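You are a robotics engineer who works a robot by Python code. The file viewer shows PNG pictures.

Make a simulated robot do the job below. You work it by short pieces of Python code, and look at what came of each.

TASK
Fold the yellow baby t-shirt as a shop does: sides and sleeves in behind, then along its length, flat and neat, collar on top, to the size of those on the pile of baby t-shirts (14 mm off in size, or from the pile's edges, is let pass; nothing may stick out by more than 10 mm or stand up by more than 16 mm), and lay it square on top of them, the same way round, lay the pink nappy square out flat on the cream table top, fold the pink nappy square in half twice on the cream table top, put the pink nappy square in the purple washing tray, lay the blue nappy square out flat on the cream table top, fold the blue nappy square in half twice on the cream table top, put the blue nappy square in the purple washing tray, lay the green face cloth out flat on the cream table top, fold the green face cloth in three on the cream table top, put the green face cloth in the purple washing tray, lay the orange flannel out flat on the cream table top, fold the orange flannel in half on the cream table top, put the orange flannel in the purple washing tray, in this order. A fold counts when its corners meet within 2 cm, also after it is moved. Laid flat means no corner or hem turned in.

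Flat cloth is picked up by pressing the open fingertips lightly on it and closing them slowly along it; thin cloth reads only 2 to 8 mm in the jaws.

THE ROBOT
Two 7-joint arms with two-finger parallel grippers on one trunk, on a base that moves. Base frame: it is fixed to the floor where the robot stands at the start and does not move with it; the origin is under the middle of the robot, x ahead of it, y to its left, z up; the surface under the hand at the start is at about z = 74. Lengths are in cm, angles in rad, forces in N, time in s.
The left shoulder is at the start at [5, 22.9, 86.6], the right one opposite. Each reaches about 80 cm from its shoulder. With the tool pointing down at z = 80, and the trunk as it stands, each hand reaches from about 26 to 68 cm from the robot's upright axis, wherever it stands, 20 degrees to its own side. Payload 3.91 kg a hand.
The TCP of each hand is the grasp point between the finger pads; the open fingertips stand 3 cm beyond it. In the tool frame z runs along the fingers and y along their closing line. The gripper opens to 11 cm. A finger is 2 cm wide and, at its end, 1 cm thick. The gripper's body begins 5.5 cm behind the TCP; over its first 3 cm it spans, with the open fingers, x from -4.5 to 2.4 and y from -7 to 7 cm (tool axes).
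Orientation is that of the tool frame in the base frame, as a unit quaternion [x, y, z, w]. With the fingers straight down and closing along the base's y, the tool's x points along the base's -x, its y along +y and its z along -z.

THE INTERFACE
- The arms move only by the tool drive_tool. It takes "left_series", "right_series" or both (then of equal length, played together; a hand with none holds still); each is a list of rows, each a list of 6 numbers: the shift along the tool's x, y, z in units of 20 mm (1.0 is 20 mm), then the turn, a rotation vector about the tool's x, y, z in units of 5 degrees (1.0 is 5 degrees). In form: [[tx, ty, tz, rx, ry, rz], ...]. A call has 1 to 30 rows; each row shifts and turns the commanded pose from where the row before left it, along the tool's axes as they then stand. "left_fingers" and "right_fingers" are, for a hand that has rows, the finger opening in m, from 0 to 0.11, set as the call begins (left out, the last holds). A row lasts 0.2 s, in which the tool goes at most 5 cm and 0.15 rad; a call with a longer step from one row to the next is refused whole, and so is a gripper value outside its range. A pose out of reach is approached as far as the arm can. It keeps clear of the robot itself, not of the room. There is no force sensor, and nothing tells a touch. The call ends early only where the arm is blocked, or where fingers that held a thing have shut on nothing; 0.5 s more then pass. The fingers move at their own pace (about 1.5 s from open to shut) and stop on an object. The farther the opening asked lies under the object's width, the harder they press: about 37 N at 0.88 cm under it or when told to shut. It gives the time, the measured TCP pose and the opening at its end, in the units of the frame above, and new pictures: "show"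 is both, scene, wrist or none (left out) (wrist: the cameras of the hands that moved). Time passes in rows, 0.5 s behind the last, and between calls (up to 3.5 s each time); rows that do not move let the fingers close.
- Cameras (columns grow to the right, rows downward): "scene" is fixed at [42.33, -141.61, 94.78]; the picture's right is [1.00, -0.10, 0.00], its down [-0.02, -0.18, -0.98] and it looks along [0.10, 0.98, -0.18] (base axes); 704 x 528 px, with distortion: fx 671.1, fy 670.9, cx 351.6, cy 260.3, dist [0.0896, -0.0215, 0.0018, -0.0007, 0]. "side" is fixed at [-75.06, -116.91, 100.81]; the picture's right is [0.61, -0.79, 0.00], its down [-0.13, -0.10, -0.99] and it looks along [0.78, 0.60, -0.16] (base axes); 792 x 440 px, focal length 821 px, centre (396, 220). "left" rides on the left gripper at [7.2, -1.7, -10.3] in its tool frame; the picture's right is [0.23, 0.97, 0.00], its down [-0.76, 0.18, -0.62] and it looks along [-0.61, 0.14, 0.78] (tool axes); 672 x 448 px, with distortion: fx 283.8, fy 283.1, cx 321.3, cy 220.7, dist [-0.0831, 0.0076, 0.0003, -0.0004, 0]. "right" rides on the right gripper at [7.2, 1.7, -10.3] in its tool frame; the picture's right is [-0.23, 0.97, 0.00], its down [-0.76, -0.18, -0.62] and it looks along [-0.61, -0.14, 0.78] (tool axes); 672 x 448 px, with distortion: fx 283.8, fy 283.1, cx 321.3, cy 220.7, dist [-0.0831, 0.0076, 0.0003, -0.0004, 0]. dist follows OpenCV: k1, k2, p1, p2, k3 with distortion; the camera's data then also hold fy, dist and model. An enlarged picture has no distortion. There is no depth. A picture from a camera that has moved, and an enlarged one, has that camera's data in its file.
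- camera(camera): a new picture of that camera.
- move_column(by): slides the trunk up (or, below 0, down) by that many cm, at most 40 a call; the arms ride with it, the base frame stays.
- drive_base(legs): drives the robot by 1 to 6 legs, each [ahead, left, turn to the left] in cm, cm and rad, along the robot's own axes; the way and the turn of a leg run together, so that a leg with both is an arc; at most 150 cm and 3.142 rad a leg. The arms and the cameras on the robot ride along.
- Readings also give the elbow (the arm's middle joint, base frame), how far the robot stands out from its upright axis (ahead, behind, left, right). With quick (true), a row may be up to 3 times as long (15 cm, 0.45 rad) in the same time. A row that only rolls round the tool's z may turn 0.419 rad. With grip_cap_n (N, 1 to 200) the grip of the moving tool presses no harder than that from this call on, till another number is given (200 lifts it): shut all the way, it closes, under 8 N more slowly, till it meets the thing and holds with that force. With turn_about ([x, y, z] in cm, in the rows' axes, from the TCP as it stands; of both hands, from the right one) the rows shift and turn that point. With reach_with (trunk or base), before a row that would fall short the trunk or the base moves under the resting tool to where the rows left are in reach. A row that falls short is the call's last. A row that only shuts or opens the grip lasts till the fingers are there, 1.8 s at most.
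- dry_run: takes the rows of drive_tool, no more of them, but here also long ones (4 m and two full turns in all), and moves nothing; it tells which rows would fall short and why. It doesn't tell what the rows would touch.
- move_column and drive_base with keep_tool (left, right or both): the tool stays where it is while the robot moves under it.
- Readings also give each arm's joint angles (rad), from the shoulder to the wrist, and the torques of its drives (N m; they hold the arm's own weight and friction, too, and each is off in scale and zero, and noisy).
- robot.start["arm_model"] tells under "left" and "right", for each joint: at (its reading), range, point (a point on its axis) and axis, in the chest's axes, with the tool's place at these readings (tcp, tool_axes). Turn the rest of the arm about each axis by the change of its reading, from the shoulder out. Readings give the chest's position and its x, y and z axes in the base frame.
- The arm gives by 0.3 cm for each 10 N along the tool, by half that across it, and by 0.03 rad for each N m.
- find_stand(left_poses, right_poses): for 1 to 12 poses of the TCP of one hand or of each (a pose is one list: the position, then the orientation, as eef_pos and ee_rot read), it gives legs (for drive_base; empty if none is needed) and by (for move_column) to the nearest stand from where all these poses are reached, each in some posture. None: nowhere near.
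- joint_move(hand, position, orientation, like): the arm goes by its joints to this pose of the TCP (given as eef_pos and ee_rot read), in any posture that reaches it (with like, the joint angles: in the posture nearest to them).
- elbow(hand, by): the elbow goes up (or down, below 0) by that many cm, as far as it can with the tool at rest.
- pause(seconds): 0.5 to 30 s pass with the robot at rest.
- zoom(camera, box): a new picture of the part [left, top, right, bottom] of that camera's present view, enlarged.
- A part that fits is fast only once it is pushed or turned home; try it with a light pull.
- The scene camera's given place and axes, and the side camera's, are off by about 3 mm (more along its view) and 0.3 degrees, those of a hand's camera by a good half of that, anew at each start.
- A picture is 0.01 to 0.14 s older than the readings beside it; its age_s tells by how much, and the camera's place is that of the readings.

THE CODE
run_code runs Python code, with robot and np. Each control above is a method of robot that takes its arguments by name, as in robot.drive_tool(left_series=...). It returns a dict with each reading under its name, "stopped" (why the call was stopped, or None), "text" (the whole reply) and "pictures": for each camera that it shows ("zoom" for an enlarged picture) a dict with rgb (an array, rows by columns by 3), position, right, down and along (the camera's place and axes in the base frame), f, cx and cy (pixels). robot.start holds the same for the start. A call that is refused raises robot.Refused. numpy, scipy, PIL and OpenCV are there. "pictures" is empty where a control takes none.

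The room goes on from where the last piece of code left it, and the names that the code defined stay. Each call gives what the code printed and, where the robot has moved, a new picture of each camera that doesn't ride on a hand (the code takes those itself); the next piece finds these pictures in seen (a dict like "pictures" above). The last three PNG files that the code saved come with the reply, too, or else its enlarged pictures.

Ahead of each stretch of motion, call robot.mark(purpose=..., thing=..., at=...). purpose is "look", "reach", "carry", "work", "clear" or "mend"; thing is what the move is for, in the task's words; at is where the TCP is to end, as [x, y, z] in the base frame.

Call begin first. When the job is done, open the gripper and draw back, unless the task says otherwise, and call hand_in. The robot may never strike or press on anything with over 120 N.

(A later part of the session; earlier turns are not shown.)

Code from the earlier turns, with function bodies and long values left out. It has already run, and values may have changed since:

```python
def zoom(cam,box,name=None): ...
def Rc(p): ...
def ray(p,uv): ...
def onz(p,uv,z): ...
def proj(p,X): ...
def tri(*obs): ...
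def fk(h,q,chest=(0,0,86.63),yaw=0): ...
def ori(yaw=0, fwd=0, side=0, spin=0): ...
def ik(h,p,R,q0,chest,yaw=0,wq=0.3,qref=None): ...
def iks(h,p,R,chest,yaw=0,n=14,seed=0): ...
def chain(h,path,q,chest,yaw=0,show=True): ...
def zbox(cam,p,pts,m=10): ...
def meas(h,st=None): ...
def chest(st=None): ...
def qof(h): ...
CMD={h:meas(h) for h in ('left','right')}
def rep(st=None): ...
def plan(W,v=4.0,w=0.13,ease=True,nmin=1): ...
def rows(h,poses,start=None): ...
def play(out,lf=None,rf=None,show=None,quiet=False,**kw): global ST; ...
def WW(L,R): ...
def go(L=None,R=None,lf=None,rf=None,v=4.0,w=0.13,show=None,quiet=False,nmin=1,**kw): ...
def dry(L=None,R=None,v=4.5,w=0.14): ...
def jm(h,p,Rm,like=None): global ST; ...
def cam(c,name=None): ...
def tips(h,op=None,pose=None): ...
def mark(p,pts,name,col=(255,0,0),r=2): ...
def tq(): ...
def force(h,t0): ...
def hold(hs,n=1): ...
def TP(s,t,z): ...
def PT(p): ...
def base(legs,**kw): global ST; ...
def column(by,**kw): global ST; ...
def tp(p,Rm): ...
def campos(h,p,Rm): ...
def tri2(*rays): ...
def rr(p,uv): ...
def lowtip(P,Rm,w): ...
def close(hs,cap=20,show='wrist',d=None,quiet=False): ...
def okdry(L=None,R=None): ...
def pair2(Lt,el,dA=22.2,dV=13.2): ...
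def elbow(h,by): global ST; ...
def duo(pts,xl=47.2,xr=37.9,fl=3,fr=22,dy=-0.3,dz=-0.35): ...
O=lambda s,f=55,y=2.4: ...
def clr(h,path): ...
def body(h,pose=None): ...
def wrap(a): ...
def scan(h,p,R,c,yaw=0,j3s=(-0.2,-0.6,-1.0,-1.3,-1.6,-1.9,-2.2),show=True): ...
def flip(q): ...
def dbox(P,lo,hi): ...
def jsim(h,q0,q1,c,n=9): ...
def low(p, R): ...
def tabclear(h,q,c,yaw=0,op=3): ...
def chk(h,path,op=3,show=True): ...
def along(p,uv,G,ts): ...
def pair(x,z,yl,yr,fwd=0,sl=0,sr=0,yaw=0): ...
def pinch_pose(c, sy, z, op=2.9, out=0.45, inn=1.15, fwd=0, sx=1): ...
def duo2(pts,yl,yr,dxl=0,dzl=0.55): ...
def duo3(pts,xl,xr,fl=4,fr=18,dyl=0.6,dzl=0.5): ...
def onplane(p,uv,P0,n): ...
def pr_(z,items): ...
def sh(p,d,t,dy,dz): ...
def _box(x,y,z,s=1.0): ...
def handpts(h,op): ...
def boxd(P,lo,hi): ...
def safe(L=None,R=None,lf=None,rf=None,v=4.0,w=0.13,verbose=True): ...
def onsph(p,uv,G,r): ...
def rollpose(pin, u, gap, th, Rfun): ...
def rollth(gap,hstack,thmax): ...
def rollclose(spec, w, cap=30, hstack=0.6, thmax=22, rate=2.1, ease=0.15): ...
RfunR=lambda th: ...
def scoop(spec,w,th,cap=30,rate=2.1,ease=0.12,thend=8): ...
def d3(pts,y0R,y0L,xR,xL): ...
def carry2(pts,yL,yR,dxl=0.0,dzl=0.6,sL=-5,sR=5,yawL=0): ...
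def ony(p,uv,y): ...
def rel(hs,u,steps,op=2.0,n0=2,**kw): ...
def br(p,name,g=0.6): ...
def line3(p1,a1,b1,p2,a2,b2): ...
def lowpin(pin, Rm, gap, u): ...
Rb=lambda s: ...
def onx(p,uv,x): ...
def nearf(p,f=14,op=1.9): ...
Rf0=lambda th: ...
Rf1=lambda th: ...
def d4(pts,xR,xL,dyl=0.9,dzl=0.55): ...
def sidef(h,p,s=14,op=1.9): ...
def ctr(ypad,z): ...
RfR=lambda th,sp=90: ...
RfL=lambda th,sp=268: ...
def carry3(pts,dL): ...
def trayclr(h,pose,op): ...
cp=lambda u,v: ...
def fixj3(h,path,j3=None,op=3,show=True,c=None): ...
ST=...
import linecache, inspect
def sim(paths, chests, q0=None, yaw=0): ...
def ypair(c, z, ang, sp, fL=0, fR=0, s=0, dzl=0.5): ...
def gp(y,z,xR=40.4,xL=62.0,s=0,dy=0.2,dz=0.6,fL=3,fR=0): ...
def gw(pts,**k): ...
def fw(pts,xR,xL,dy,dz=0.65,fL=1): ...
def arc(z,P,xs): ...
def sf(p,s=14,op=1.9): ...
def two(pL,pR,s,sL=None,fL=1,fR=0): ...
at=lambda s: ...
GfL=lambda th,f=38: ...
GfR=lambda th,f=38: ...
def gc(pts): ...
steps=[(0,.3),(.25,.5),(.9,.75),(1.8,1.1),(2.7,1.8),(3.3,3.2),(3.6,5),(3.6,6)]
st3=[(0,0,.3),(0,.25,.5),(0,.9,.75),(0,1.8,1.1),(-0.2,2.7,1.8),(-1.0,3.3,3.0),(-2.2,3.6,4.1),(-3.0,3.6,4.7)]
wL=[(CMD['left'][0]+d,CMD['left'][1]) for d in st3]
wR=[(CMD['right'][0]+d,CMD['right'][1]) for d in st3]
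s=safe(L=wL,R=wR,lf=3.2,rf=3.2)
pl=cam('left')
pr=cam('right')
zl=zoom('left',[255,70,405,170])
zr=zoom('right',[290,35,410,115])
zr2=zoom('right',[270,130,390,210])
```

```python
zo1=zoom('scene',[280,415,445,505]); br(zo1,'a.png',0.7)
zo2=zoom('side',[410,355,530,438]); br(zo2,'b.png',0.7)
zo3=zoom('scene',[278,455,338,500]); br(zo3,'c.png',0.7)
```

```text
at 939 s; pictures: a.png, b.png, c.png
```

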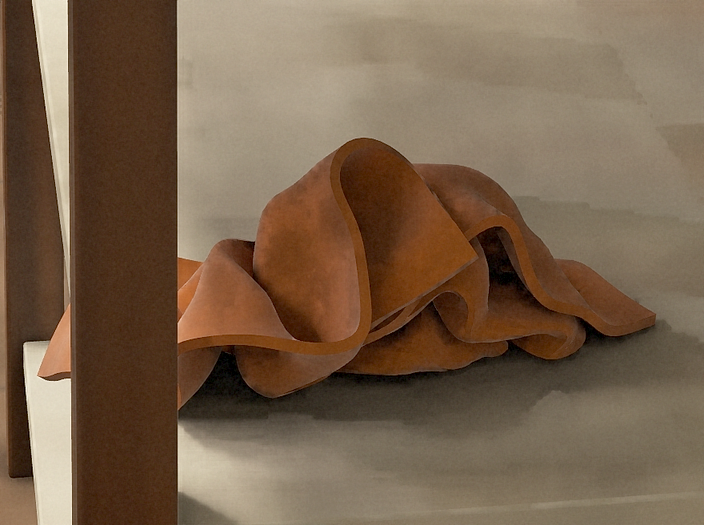

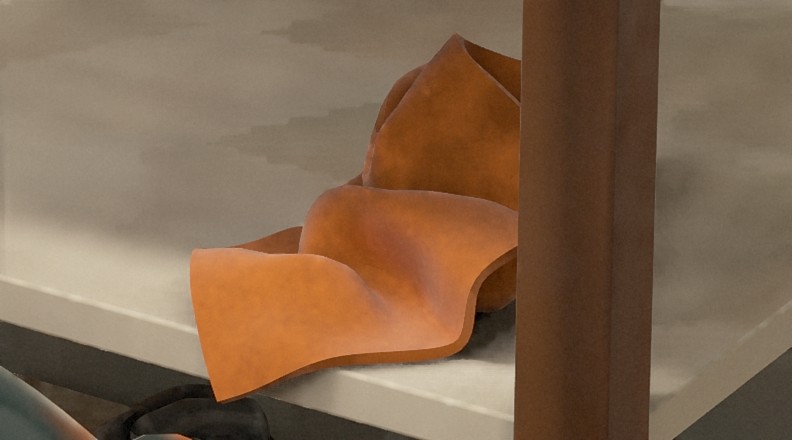

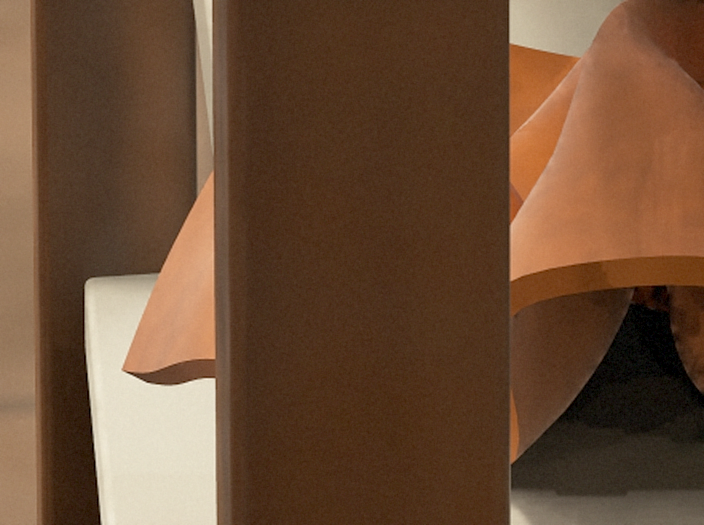

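```python
C0,r=tri((zo2,(218,401)),(zo3,(122,370))); print(C0,r)
print('peak',tri((zo2,(457,35)),(zo1,(362,139))))
for nm,uv in [('hemR1',(330,358)),('hemR2',(458,345)),('hemL',(192,252)),('hemLmid',(198,330)),('ridge',(330,258))]:
    print(nm,[onx(zo2,uv,x) for x in (41,42.5,44,45.5)])
print('scene hemR',[ony(zo3,(214,362),y) for y in (-35,-37)],'hemL',[ony(zo3,(214,172),y) for y in (-32,-30,-28)])
print('shelf edge',onz(zo2,(196,330),39.1).round(2),onz(zo2,(510,420),39.1).round(2),onz(zo2,(0,277),39.1).round(2))
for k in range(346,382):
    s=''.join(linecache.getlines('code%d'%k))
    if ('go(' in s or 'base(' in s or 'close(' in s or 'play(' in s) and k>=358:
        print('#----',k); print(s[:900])
```

```text
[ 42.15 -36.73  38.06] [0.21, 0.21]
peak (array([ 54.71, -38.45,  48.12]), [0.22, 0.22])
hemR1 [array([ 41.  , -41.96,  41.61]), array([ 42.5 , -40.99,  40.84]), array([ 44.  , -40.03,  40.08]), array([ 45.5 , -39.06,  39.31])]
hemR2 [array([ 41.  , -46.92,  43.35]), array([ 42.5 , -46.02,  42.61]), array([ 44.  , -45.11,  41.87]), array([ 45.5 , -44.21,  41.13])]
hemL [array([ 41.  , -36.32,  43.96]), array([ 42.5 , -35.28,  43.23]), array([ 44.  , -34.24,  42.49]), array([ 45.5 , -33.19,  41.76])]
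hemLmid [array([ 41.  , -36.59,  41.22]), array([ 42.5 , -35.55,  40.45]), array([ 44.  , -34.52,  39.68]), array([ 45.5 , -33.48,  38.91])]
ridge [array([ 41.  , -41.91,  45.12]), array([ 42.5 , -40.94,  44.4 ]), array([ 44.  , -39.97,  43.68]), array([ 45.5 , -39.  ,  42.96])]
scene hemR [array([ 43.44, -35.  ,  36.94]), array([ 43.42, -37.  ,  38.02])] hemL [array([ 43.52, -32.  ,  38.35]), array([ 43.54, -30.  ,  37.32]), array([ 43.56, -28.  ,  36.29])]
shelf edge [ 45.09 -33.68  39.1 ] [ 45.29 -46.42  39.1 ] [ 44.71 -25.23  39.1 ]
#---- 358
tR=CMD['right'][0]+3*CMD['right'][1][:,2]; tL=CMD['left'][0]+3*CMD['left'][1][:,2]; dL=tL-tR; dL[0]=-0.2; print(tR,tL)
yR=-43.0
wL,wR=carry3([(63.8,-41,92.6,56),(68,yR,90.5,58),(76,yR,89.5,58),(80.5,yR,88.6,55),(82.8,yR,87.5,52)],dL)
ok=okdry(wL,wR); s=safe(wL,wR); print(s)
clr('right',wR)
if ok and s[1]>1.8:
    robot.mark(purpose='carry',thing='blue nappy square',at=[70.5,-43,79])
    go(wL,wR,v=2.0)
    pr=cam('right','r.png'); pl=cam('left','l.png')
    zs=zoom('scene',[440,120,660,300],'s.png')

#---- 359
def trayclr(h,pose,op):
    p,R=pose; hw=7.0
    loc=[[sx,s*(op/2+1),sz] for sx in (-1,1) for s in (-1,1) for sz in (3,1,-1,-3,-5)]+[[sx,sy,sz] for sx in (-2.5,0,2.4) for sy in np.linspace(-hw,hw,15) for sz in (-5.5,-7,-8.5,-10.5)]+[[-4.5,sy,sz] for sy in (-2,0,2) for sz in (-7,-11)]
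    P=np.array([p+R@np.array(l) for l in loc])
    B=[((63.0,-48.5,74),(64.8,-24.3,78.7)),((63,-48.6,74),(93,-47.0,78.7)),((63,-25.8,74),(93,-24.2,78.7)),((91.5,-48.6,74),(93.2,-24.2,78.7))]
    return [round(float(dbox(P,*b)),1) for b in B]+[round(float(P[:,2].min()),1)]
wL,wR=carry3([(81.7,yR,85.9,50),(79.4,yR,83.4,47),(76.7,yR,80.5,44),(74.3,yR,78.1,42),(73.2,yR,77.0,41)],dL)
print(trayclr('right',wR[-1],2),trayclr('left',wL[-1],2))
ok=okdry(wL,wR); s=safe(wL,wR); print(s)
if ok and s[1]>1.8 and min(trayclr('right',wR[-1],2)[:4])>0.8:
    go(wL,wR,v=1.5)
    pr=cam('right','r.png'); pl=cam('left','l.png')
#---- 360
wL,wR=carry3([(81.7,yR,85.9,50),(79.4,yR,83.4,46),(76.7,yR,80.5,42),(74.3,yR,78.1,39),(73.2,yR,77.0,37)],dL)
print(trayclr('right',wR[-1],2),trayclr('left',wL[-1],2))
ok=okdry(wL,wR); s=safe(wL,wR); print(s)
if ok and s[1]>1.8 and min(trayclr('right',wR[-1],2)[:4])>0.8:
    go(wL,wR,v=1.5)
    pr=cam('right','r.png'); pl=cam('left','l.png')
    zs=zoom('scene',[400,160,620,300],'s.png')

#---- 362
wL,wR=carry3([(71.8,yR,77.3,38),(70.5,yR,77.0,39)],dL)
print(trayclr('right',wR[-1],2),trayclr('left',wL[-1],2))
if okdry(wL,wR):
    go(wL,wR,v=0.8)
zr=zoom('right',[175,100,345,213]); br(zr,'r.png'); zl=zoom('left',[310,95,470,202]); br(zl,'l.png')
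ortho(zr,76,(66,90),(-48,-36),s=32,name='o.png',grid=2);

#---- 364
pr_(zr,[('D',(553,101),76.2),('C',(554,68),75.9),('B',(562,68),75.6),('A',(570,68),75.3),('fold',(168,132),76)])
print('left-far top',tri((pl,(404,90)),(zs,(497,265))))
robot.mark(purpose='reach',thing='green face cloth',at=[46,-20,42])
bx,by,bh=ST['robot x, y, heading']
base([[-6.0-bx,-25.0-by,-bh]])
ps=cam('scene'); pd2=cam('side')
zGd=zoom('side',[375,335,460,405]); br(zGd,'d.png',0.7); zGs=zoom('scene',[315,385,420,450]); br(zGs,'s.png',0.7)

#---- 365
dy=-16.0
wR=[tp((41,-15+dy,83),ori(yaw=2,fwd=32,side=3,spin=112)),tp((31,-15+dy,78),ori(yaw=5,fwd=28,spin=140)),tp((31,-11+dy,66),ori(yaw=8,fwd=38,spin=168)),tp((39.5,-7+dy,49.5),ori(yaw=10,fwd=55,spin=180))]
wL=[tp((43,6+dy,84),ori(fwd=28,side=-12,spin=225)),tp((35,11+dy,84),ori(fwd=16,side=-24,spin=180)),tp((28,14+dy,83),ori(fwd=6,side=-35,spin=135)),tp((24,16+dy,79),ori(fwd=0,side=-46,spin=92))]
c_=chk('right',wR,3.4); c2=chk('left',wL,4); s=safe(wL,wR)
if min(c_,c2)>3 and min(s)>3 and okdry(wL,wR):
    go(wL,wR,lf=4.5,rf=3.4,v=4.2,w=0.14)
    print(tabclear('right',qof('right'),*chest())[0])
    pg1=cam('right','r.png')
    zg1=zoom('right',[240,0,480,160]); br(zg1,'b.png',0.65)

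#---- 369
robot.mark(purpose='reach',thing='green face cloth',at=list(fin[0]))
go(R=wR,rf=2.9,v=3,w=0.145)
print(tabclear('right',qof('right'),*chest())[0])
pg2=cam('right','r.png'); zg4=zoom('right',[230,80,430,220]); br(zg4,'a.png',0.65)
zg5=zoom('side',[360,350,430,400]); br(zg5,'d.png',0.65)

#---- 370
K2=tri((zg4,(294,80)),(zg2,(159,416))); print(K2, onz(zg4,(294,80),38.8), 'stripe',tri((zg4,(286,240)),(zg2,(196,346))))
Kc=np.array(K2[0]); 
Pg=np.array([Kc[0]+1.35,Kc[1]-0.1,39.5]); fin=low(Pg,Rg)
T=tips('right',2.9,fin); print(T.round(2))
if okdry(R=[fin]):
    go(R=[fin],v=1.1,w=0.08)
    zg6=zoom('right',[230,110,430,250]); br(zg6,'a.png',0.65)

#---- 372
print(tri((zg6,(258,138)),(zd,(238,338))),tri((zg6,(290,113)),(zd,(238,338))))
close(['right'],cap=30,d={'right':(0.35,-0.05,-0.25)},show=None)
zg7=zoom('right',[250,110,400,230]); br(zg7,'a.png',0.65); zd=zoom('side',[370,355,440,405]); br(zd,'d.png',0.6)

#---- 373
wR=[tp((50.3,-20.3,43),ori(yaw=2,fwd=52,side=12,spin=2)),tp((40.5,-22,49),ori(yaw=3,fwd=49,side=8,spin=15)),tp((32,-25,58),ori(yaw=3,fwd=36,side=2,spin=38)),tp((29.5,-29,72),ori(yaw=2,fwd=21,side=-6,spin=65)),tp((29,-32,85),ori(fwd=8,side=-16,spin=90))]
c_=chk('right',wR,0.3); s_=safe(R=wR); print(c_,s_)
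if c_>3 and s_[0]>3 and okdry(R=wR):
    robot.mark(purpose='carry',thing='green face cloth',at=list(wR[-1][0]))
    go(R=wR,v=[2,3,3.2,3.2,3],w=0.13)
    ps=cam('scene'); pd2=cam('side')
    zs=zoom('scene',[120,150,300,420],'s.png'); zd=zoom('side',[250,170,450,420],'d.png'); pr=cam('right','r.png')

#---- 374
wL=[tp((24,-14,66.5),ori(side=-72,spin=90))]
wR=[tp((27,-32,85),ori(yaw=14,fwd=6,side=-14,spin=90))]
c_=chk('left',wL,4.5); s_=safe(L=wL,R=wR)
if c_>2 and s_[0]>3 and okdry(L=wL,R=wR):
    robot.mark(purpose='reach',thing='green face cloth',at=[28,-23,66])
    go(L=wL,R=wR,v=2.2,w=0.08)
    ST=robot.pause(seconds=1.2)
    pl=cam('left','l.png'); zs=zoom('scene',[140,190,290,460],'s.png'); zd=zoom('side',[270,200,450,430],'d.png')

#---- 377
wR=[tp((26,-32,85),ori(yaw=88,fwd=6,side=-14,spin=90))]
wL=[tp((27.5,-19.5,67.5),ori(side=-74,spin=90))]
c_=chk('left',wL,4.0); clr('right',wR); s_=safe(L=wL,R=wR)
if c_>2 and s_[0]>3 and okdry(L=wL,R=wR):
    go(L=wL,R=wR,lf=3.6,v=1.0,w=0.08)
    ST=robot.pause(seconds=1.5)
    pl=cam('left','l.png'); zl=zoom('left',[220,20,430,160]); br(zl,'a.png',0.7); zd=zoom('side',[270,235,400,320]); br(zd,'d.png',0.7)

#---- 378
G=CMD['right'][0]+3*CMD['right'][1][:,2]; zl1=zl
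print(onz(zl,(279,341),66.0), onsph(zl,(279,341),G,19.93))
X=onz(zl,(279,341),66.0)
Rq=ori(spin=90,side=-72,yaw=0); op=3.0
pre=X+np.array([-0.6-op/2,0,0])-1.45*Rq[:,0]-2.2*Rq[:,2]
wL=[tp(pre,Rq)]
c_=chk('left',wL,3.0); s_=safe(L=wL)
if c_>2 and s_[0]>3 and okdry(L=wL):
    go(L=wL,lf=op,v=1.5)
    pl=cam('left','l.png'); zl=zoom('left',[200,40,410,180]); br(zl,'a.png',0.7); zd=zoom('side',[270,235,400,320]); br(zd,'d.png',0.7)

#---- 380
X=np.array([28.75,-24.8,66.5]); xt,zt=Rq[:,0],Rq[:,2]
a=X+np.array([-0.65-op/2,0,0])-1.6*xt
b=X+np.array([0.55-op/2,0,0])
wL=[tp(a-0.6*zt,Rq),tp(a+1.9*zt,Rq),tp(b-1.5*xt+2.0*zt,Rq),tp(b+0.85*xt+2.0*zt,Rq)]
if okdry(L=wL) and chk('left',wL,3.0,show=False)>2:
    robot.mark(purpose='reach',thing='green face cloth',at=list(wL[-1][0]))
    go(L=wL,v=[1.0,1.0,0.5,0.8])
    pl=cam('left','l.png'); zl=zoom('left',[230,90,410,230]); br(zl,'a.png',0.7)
at 939 s; pictures: none, as the robot has not moved
```

```python
robot.mark(purpose='reach',thing='orange flannel',at=[40.5,-36.7,39])
bx,by,bh=ST['robot x, y, heading']
base([[-11.5-bx,-24.0-by,-bh]])
pl=cam('left'); br(pl,'l.png',0.6)
b=zbox('left',pl,[(64,-29,77.5),(64,-46,77.5),(72,-29,77.5),(72,-46,77.5)],6); print(b)
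zl=zoom('left',b); br(zl,'a.png',0.6)
```

```text
[-11.71, -23.82, -0.002] [74.0, 30.0, 35.0, 30.0]
left [ 59.89 -18.19  85.52] d [0. 0. 0.] 0.0deg open 3.19 q [ 1.74  0.26 -1.63  0.9  -1.51  0.88  0.83] elb [23.  5. 96.]
right [ 45.17 -19.48  84.86] d [0. 0. 0.] 0.0deg open 3.19 q [ 2.03 -0.2  -1.98  1.13  1.42 -1.53  1.1 ] elb [ 21. -39. 103.]
t 941.2 chest [-11.73, -23.88, 90.78] stopped None
[368, 84, 481, 213]
at 941 s; pictures: scene, side, l.png, a.png
```

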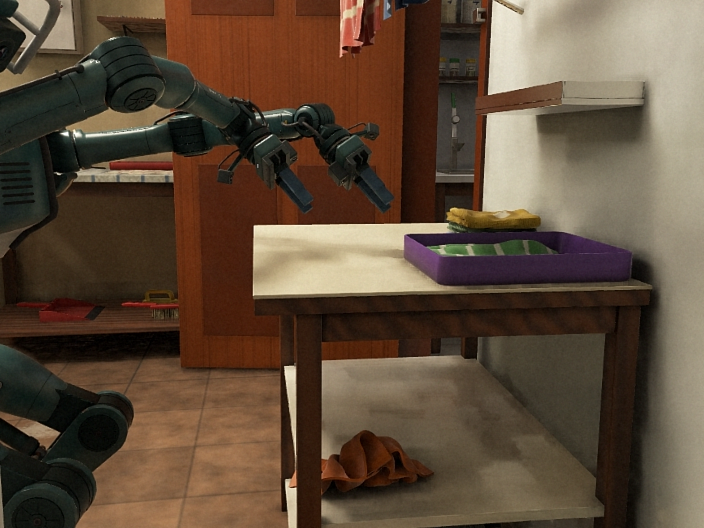

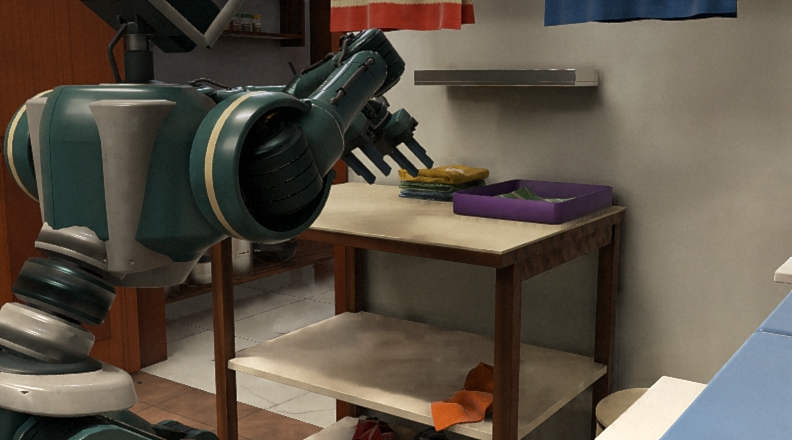

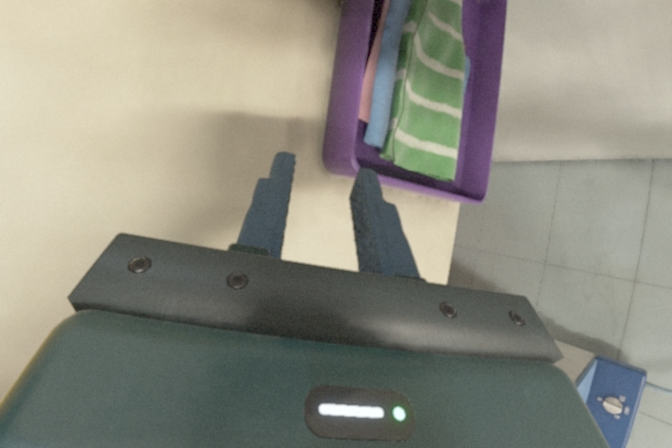

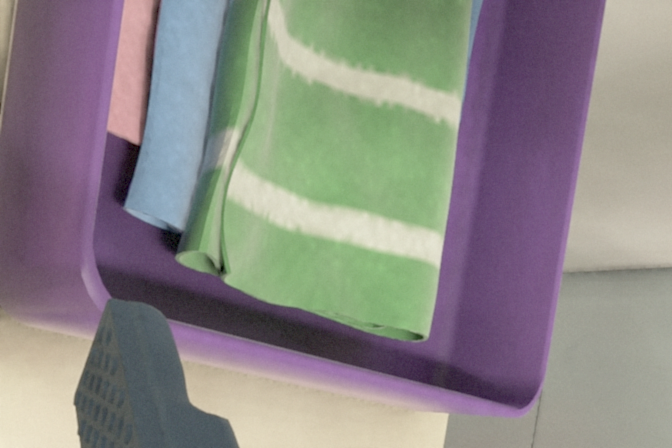

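```python
z9=zoom('left',[372,138,417,168]); br(z9,'a.png',0.7)
A=tri((zl,(222,272)),(zr,(135,135))); B=tri((zl,(183,257)),(zr,(283,192))); print(A,B,np.linalg.norm(A[0]-B[0]))
print(onz(zl,(222,272),77.6).round(2),onz(zl,(183,257),77.2).round(2),onz(zl,(428,338),77.2).round(2))
```

```text
(array([ 66.54, -32.71,  76.19]), [0.09, 0.09]) (array([ 66.48, -30.76,  76.52]), [0.22, 0.22]) 1.978635893740937
[ 65.98 -31.02  77.6 ] [ 66.1  -29.78  77.2 ] [ 66.77 -42.83  77.2 ]
at 941 s; pictures: a.png
```

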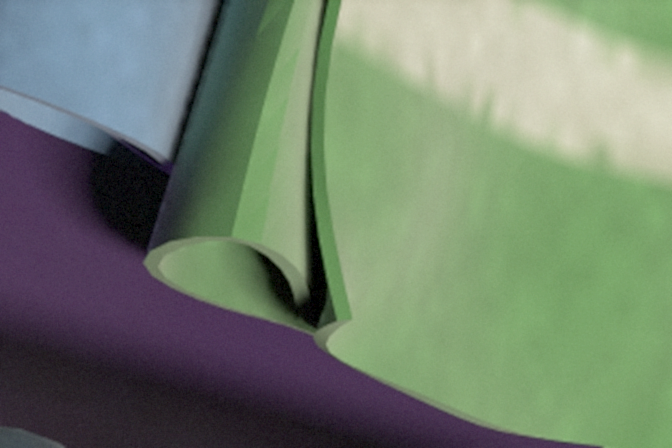

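```python
A=tri((z9,(345,320)),(zr,(147,166))); B=tri((z9,(172,245)),(zr,(280,192))); T_=tri((z9,(240,241)),(zr,(235,195))); print(A,B,T_,np.linalg.norm(A[0]-B[0]),np.linalg.norm(A[0]-T_[0]))
print(z9['position'],zr['position'],np.degrees(np.arccos(ray(z9,(345,320))[0]@ray(zr,(147,166))[0])))
pr=cam('right','r.png')
b=zbox('right',pr,[(65,-29,77.5),(65,-36,77.5),(68,-29,76),(68,-36,79)],6); print(b)
z10=zoom('right',b); br(z10,'b.png',0.7)
z11=zoom('side',[485,180,535,208]); br(z11,'c.png',0.6)
```

```text
(array([ 66.36, -32.35,  76.75]), [0.04, 0.04]) (array([ 66.63, -30.85,  76.4 ]), [0.22, 0.22]) (array([ 66.8 , -31.43,  76.46]), [0.15, 0.15]) 1.5637774777761682 1.0602358228243398
[ 59.44 -10.8   95.83] [ 53.69 -25.66  87.41] 34.5752931426605
[245, 156, 315, 187]
at 941 s; pictures: r.png, b.png, c.png
```

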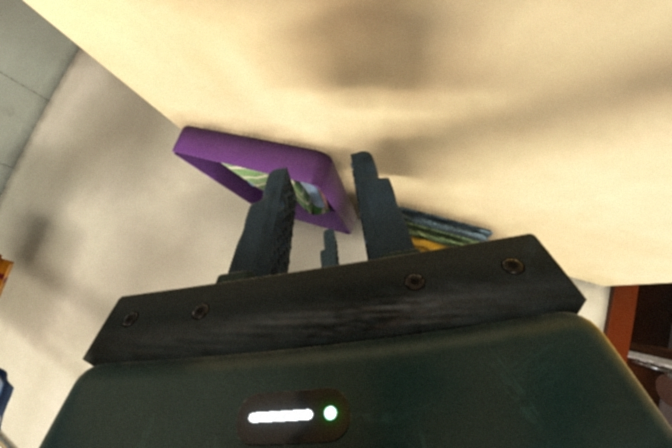

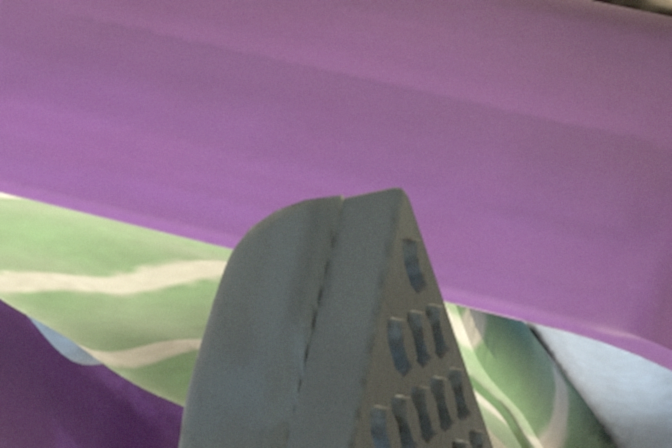

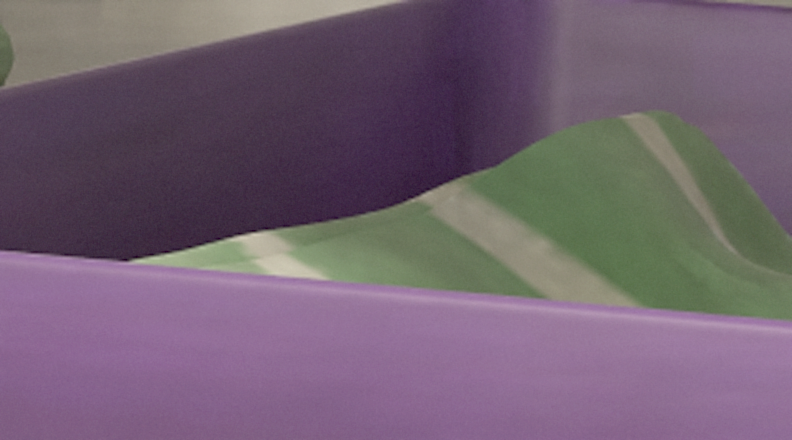

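```python
wR=[tp((34,-27,81),ori(fwd=35,side=-18,spin=22)),tp((28.5,-33,67),ori(fwd=45,side=-6,spin=52)),tp((31.5,-36,50),ori(fwd=63,spin=82)),tp((37.5,-36.5,39.5),ori(fwd=76,spin=90))]
wL=[tp((47,-8,84),ori(fwd=28,side=-30,spin=165)),tp((34,0,83),ori(fwd=18,side=-36,spin=140)),tp((25,2,81),ori(fwd=8,side=-42,spin=112)),tp((21,2,79),ori(fwd=0,side=-46,spin=92))]
c_=chk('right',wR,3.6); c2=chk('left',wL,4); s=safe(wL,wR); print(c_,c2,s,okdry(wL,wR))
fin=[tp((43.5,-36.7,38.8),ori(fwd=76,spin=90))]
chk('right',wR+fin,3.6); print(okdry(R=wR+fin)); fixj3('right',wR+fin)
```

```text
[ 2.2   0.15 -1.92  1.91  1.5  -1.49  1.2 ] elb [ 19. -50. 108.] wr [ 21. -21.  98.] [6.7, 11.8, 42.8, 19.8, 42.2]
[ 1.79  0.37 -2.11  2.38  0.71 -1.58  1.2 ] elb [ 22. -56.  96.] wr [ 13. -31.  82.] [7.1, 11.4, 50.8, 15.1, 31.4]
[ 0.88  0.6  -1.97  1.95 -0.43 -1.47  0.54] elb [ 13. -63.  73.] wr [ 12. -36.  60.] [15.9, 16.2, 54.3, 11.5, 16.1]
[ 0.59  0.38 -1.8   1.21 -0.87 -1.21  0.7 ] elb [  9. -57.  66.] wr [ 16. -36.  45.] [24.6, 22.0, 53.2, 7.9, 6.5]
[ 1.78  0.86 -1.54  1.64 -1.45  1.05  0.67] elb [15. 21. 95.] wr [ 37.   2. 101.] [8.3, 11.3, 24.6, 36.4, 43.9]
[ 1.73  1.31 -1.45  1.95 -1.15  1.17  0.04] elb [ 3. 28. 93.] wr [ 27.  12. 100.] [7.6, 11.8, 19.4, 44.6, 43.7]
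[ 1.67  1.56 -1.45  2.09 -0.91  1.25 -0.63] elb [-4. 30. 91.] wr [22. 17. 97.] [10.2, 15.7, 19.7, 49.3, 43.9]
[ 1.59  1.62 -1.47  2.11 -0.79  1.31 -1.11] elb [-6. 30. 91.] wr [21. 18. 94.] [12.5, 17.9, 20.2, 49.4, 43.7]
hand-hand [ 4.2  5.8  7.3  8.9 10.6 13.7 18.3 23.2 26.8 29.5 31.7 33.5 35.3 37.4
 39.5 41.7 44.2 45.3] {}
right hand would fall short: row 14, 15, 16, 17 (row 14: the arm would meet the robot's body; short by 2.1 cm and 0.052 rad; no clear posture reaches the last pose from here; it does with the base 0.0 cm ahead and 10.0 to the left; it does with the tool turned by [-0.052, 0.192, -0.175] rad about the base axes; with reach_with the robot looks for a place from which the rows are in reach)
6.7 7.6 (np.float64(4.22384606739421), np.float64(8.091599139738214)) False
[ 2.2   0.15 -1.92  1.91  1.5  -1.49  1.2 ] elb [ 19. -50. 108.] wr [ 21. -21.  98.] [6.7, 11.8, 42.8, 19.8, 42.2]
[ 1.79  0.37 -2.11  2.38  0.71 -1.58  1.2 ] elb [ 22. -56.  96.] wr [ 13. -31.  82.] [7.1, 11.4, 50.8, 15.1, 31.4]
[ 0.88  0.6  -1.97  1.95 -0.43 -1.47  0.54] elb [ 13. -63.  73.] wr [ 12. -36.  60.] [15.9, 16.2, 54.3, 11.5, 16.1]
[ 0.59  0.38 -1.8   1.21 -0.87 -1.21  0.7 ] elb [  9. -57.  66.] wr [ 16. -36.  45.] [24.6, 22.0, 53.2, 7.9, 6.5]
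[ 0.6   0.29 -1.66  0.97 -0.94 -1.01  0.74] elb [ 10. -54.  66.] wr [ 22. -37.  44.] [22.6, 20.3, 52.2, 6.8, 0.7]
right hand would fall short: row 13, 14, 15, 16 (row 13: the arm would meet the robot's body; short by 0.5 cm and 0.017 rad; another posture of the arm reaches the last pose; with reach_with the robot looks for a place from which the rows are in reach)
False
[ 2.26  0.12 -1.98  1.91  1.54 -1.43  1.2 ] elb [ 18. -49. 110.] [6.8, 11.9, 42.8, 19.9, 42.3] 0.00
[ 1.63  0.44 -1.98  2.38  0.65 -1.69  1.08] elb [ 22. -58.  92.] [7.3, 11.6, 50.8, 15.3, 31.5] 0.00
[ 0.89  0.6  -1.98  1.95 -0.43 -1.47  0.55] elb [ 13. -63.  73.] [15.9, 16.5, 54.3, 11.7, 16.1] 0.00
[ 0.69  0.35 -1.98  1.21 -0.75 -1.28  0.77] elb [ 12. -56.  67.] [22.5, 22.0, 53.2, 7.9, 6.4] 0.00
[ 0.74  0.26 -1.98  0.97 -0.72 -1.12  0.86] elb [ 13. -53.  68.] [20.0, 20.3, 52.2, 6.8, 0.6] 0.00
at 941 s; pictures: scene, side
```

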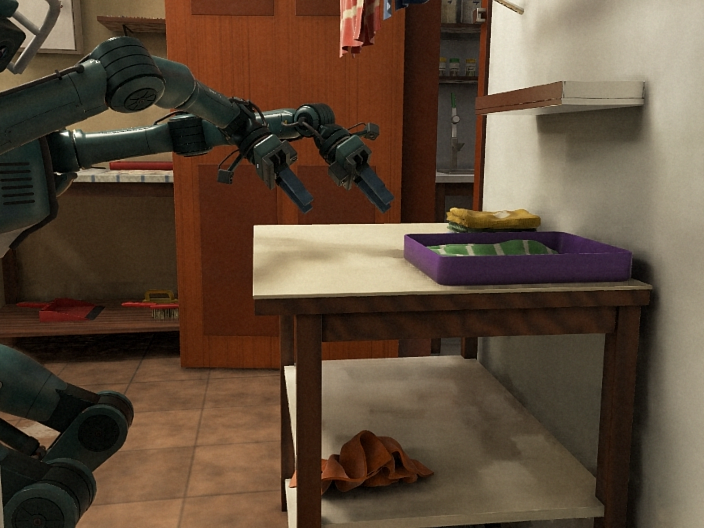

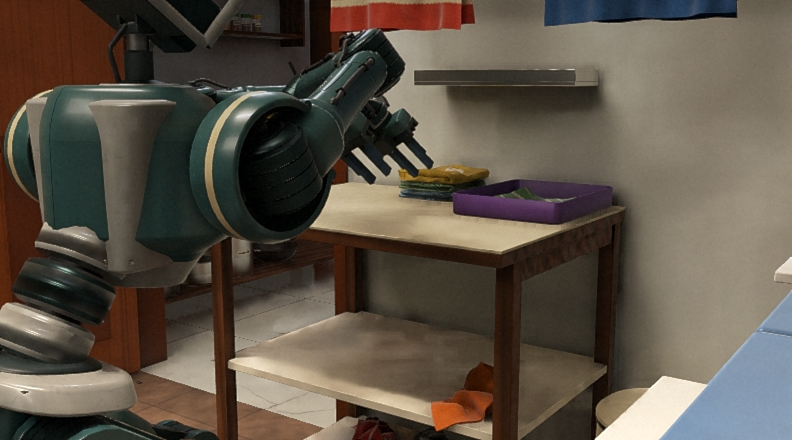

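```python
for yaw,f,xp in [(0,68,39.5),(0,62,39.5),(-20,70,39.5),(-28,72,39.5),(15,72,39.5)]:
    Rq=ori(yaw=yaw,fwd=f,spin=90); T=np.array([43.4,-36.7,38.8]); pre=T-Rq[:,2]*(43.4-xp)
    wR=[tp((34,-27,81),ori(fwd=35,side=-18,spin=22)),tp((30,-32,67),ori(yaw=yaw*0.3,fwd=42,side=-6,spin=52)),tp((34,-35,51),ori(yaw=yaw*0.7,fwd=53,spin=82)),tp(pre,Rq),tp(T,Rq)]
    print('==',yaw,f); print(okdry(R=wR), chk('right',wR[:-1],3.6,show=False))
```

```text
== 0 68
True 5.6
== 0 62
True 5.6
== -20 70
True 5.6
== -28 72
True 5.7
== 15 72
True 5.5
at 941 s; pictures: scene, side
```

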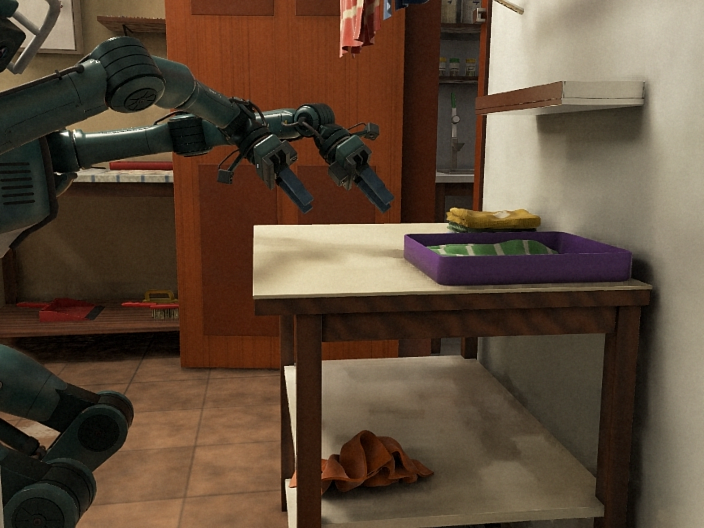

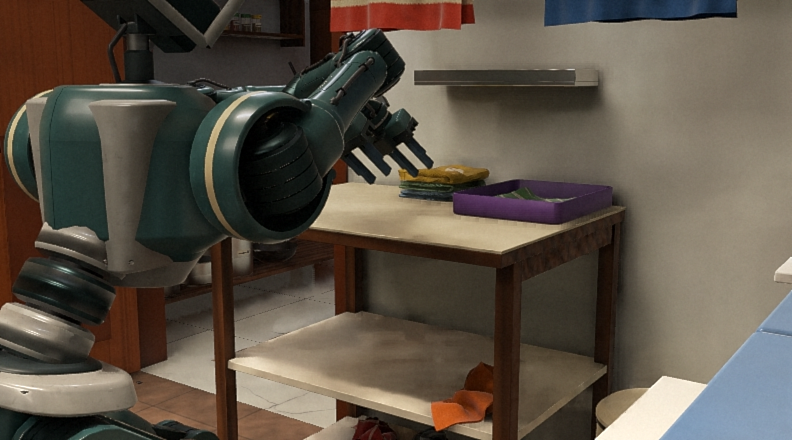

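```python
yaw,f=-15,72
Rq=ori(yaw=yaw,fwd=f,spin=90); pre=np.array([40.0,-35.9,39.4])
wR=[tp((34,-27,81),ori(fwd=35,side=-18,spin=22)),tp((30,-32,67),ori(yaw=yaw*0.3,fwd=42,side=-6,spin=52)),tp((34,-35,51),ori(yaw=yaw*0.7,fwd=54,spin=82)),tp(pre,Rq)]
c_=chk('right',wR,4.5,show=False); c2=chk('left',wL,4,show=False); s=safe(wL,wR,lf=4.5,rf=4.5); print(c_,c2,s)
if min(c_,c2)>3 and min(s)>3 and okdry(wL,wR):
    go(wL,wR,lf=4.5,rf=4.5,v=[4.2,4.2,4.0,2.8],w=0.14)
    print(tabclear('right',qof('right'),*chest())[0])
    po1=cam('right','r.png'); zo4=zoom('right',[200,40,440,220]); br(zo4,'a.png',0.7)
    zo5=zoom('scene',[262,450,342,510]); br(zo5,'c.png',0.7); zo6=zoom('side',[395,385,490,440]); br(zo6,'b.png',0.7)
```

```text
hand-hand [ 4.3  6.1  7.6  9.1 10.5 13.  17.1 21.  24.  26.1 27.6 28.7 30.1 31.8
 33.7 36.  38.9 40.4] {}
5.3 7.6 (np.float64(4.33387236936806), np.float64(8.048747857451394))
right hand would fall short: row 17 (row 17: the arm would meet the robot's body; short by 0.5 cm and 0.017 rad; no clear posture reaches the last pose from here; it does with the base 0.0 cm ahead and 10.0 to the left; it does with the tool turned by [0.0, 0.192, -0.175] rad about the base axes; with reach_with the robot looks for a place from which the rows are in reach)
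at 941 s; pictures: scene, side
```

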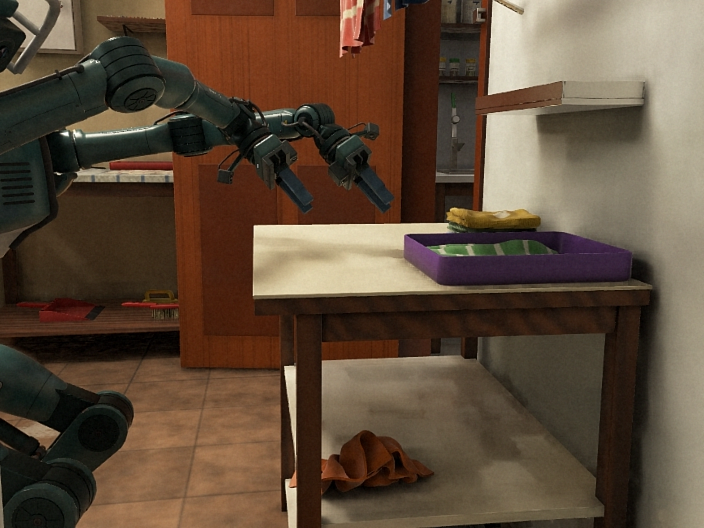

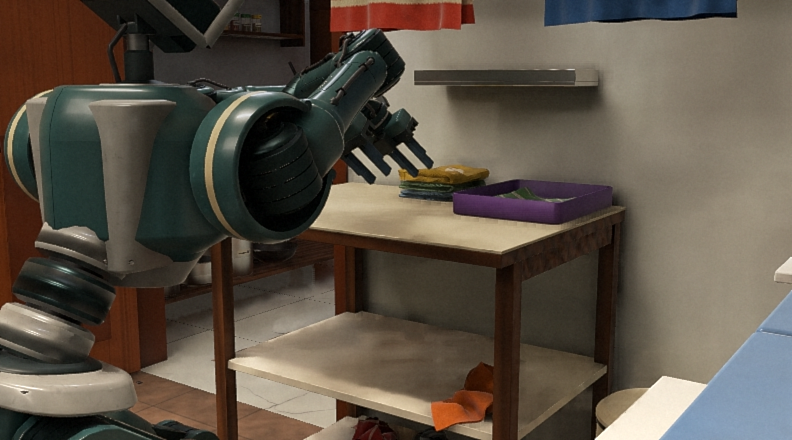

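```python
yaw,f=-23,69
Rq=ori(yaw=yaw,fwd=f,spin=90); pre=np.array([40.2,-35.4,39.7])
wR=[tp((34,-27,81),ori(fwd=35,side=-18,spin=22)),tp((30,-32,67),ori(yaw=yaw*0.3,fwd=42,side=-6,spin=52)),tp((34.5,-34.5,51),ori(yaw=yaw*0.7,fwd=53,spin=82)),tp(pre,Rq)]
c_=chk('right',wR,4.5,show=False); c2=chk('left',wL,4,show=False); s=safe(wL,wR,lf=4.5,rf=4.5); print(c_,c2,s)
if min(c_,c2)>3 and min(s)>3 and okdry(wL,wR):
    go(wL,wR,lf=4.5,rf=4.5,v=[4.2,4.2,4.0,2.8],w=0.14)
    print(tabclear('right',qof('right'),*chest())[0])
    po1=cam('right'); zo4=zoom('right',[200,40,440,220]); br(zo4,'a.png',0.7)
    zo5=zoom('scene',[262,450,342,510]); br(zo5,'c.png',0.7); zo6=zoom('side',[395,385,490,440]); br(zo6,'b.png',0.7)
```

```text
hand-hand [ 4.3  6.1  7.6  9.1 10.5 12.9 16.7 20.6 23.4 25.2 26.4 26.8 27.8 29.2
 30.9 33.  35.7 37. ] {}
5.4 7.6 (np.float64(4.330683096315477), np.float64(8.043371253379773))
left [20.96  4.26 81.16] d [-0.04  0.1   0.08] 0.3deg open 4.48 q [ 1.65  1.62 -1.52  2.1  -0.79  1.31 -1.1 ] elb [-6. 30. 91.]
right [ 37.69 -34.33  40.8 ] d [ 0.07 -0.02  0.02] 0.2deg open 4.51 q [ 0.89  0.04 -2.2   1.03 -0.02 -1.46  0.85] elb [ 16. -47.  70.]
t 946.0 chest [-11.78, -23.86, 90.82] stopped None
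[16.6, 18.9, 46.7, 7.8, 3.6]
at 946 s; pictures: scene, side, a.png, c.png, b.png
```

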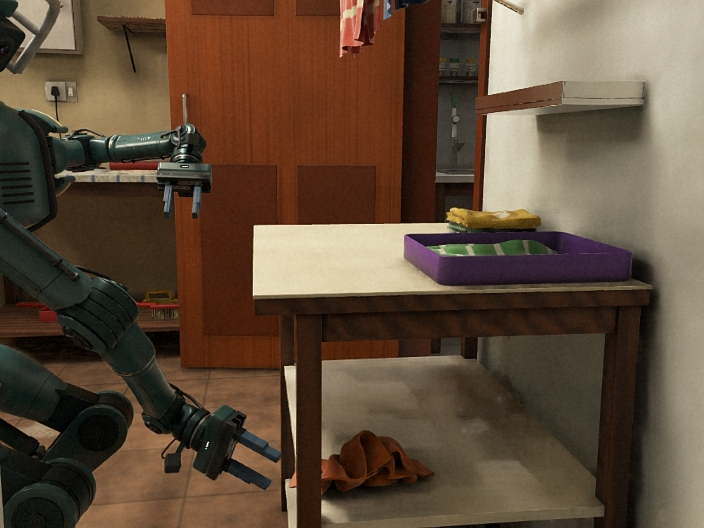

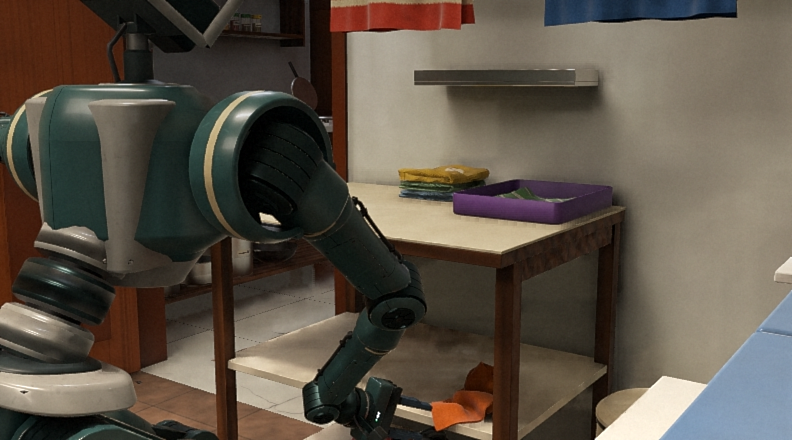

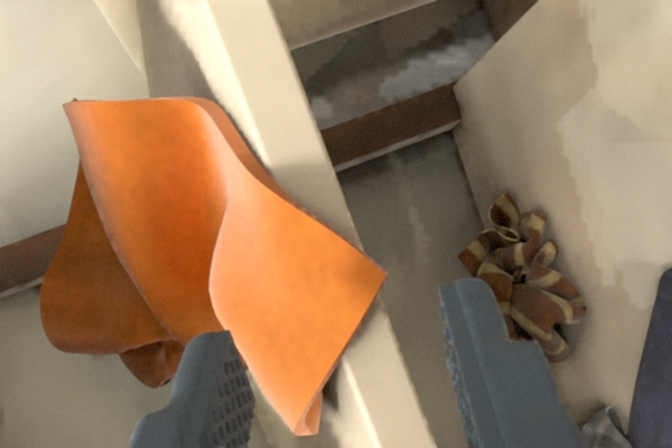

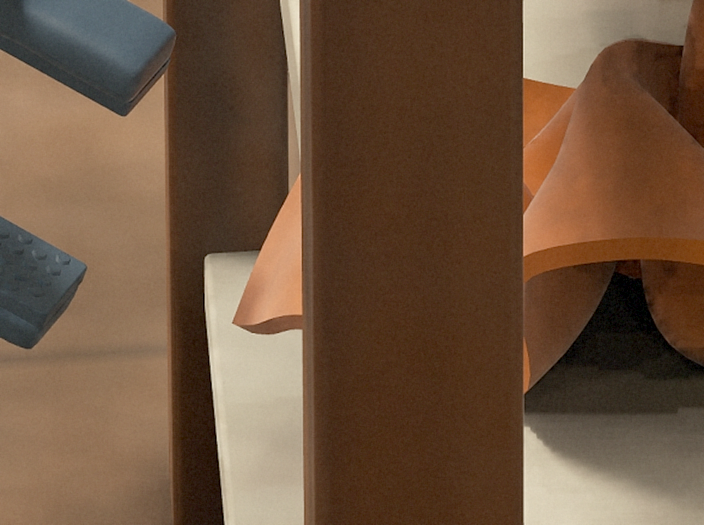

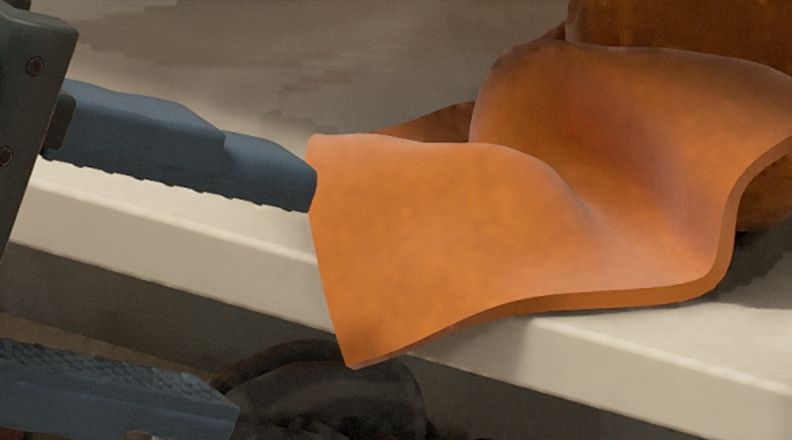

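```python
Cw=tri((zo4,(387,274)),(zo5,(232,322))); Cs=tri((zo6,(347,366)),(zo5,(232,322))); Cw2=tri((zo4,(387,274)),(zo6,(347,366))); print(Cw,Cs,Cw2)
print('left hem top',tri((zo4,(305,435)),(zo6,(311,137))))
print('right hem on edge',tri((zo4,(280,195)),(zo6,(530,298))))
T=tips('right'); print(T.round(2))
for nm,z_ in (('scene',zo5),('side',zo6)): print(nm,proj(z_,T[[0,2,4,6]]).round())
print('finger tri',tri((zo5,(87,263)),(zo6,(238,405))))
# shelf front top edge: wrist line crossed with the side camera's line
def plane(p,a,b):
    n=np.cross(ray(p,a)[0],ray(p,b)[0]); n/=np.linalg.norm(n); return n,n@np.array(p['position'])
n1,d1=plane(zo4,(212,20),(362,430)); n2,d2=plane(zo6,(0,181),(790,393))
for y in (-34,-37,-40): print(np.linalg.solve(np.array([n1,n2,[0,1,0]]),[d1,d2,y]).round(2))
```

```text
(array([ 42.11, -36.43,  37.63]), [0.04, 0.04]) (array([ 42.15, -36.72,  38.06]), [0.2, 0.2]) (array([ 42.64, -36.34,  37.69]), [0.27, 0.27])
left hem top (array([ 47.54, -32.05,  40.65]), [0.28, 0.28])
right hem on edge (array([ 45.7 , -39.37,  39.04]), [0.32, 0.32])
[[ 41.4  -34.82  41.84]
 [ 41.66 -34.93  42.59]
 [ 40.62 -36.66  41.84]
 [ 40.88 -36.77  42.59]
 [ 39.93 -34.19  37.63]
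 [ 39.66 -34.07  36.88]
 [ 39.14 -36.03  37.62]
 [ 38.88 -35.91  36.88]]
scene [[190.  80.]
 [148. 127.]
 [117. 272.]
 [ 75. 322.]]
side [[264. 208.]
 [310. 238.]
 [203. 396.]
 [248. 429.]]
finger tri (array([ 39.34, -35.5 ,  38.25]), [0.25, 0.25])
[ 44.88 -34.    39.03]
[ 45.18 -37.    38.96]
[ 45.48 -40.    38.88]
at 946 s; pictures: none, as the robot has not moved
```

```python
n3,d3_=plane(zo5,(205,258),(222,520))
for y in (20,0,-34,-37): print('scene+side',np.linalg.solve(np.array([n3,n2,[0,1,0]]),[d3_,d2,y]).round(2),'scene+wrist',np.linalg.solve(np.array([n3,n1,[0,1,0]]),[d3_,d1,y]).round(2))
zz=zoom('scene',[278,360,318,528]); br(zz,'a.png',0.7)
print(onz(zo4,(212,20),38.5).round(2),onz(zo4,(362,430),38.5).round(2),zo4['position'])
print('lower edge',onx(zo4,(270,20),44.5),onx(zo4,(432,440),44.2))
```

```text
scene+side [39.93 20.   40.16] scene+wrist [39.93 20.   40.3 ]
scene+side [40.51  0.   40.37] scene+wrist [40.52  0.   40.08]
scene+side [ 41.49 -34.    40.72] scene+wrist [ 41.53 -34.    39.7 ]
scene+side [ 41.57 -37.    40.75] scene+wrist [ 41.62 -37.    39.66]
[ 47.27 -44.83  38.5 ] [ 47.62 -31.58  38.5 ] [ 25.44 -37.15  42.88]
lower edge [ 44.5  -43.45  37.61] [ 44.2  -31.29  37.26]
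at 946 s; pictures: a.png
```

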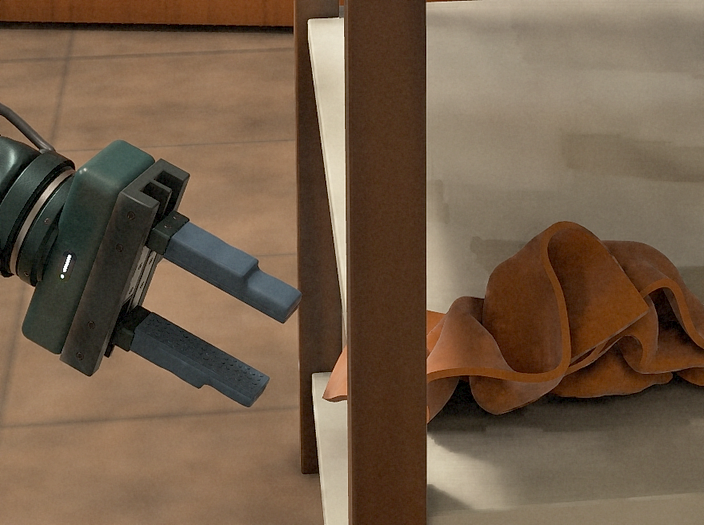

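```python
n3,d3_=plane(zz,(308,22),(344,300))
for y in (20,-34,-37): print('scene+side',np.linalg.solve(np.array([n3,n2,[0,1,0]]),[d3_,d2,y]).round(2),'scene+wrist',np.linalg.solve(np.array([n3,n1,[0,1,0]]),[d3_,d1,y]).round(2))
```

```text
scene+side [41.38 20.   39.44] scene+wrist [41.32 20.   40.02]
scene+side [ 43.62 -34.    39.66] scene+wrist [ 43.66 -34.    39.27]
scene+side [ 43.75 -37.    39.67] scene+wrist [ 43.79 -37.    39.23]
at 946 s; pictures: none, as the robot has not moved
```

```python
def lowpad(P,Rm,g):
    a=Rm[:,1]*np.sign(Rm[2,1]); return tp(np.array(P,float)+a*g/2,Rm)
Rq=ori(yaw=-13,fwd=72,spin=90)
wR=[lowpad((41.7,-35.95,36.95),ori(yaw=-17,fwd=70.5,spin=90),4.5),lowpad((43.7,-36.6,36.65),Rq,4.5)]
if okdry(R=wR):
    go(R=wR,v=[1.2,0.8],w=0.08)
    zo4=zoom('right',[230,80,430,230]); br(zo4,'a.png',0.7)
    zo5=zoom('scene',[262,450,342,510]); br(zo5,'c.png',0.7); zo6=zoom('side',[395,385,490,440]); br(zo6,'b.png',0.7)
```

```text
left [20.96  4.26 81.16] d [-0.04  0.1   0.08] 0.3deg open 4.48 q [ 1.65  1.62 -1.52  2.1  -0.79  1.31 -1.1 ] elb [-6. 30. 91.]
right [ 41.65 -36.13  39.75] d [ 0.05 -0.02  0.03] 0.3deg open 4.51 q [ 0.84  0.11 -2.13  0.9  -0.28 -1.24  0.84] elb [ 15. -49.  69.]
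t 947.5 chest [-11.78, -23.86, 90.78] stopped None
at 948 s; pictures: scene, side, a.png, c.png, b.png
```

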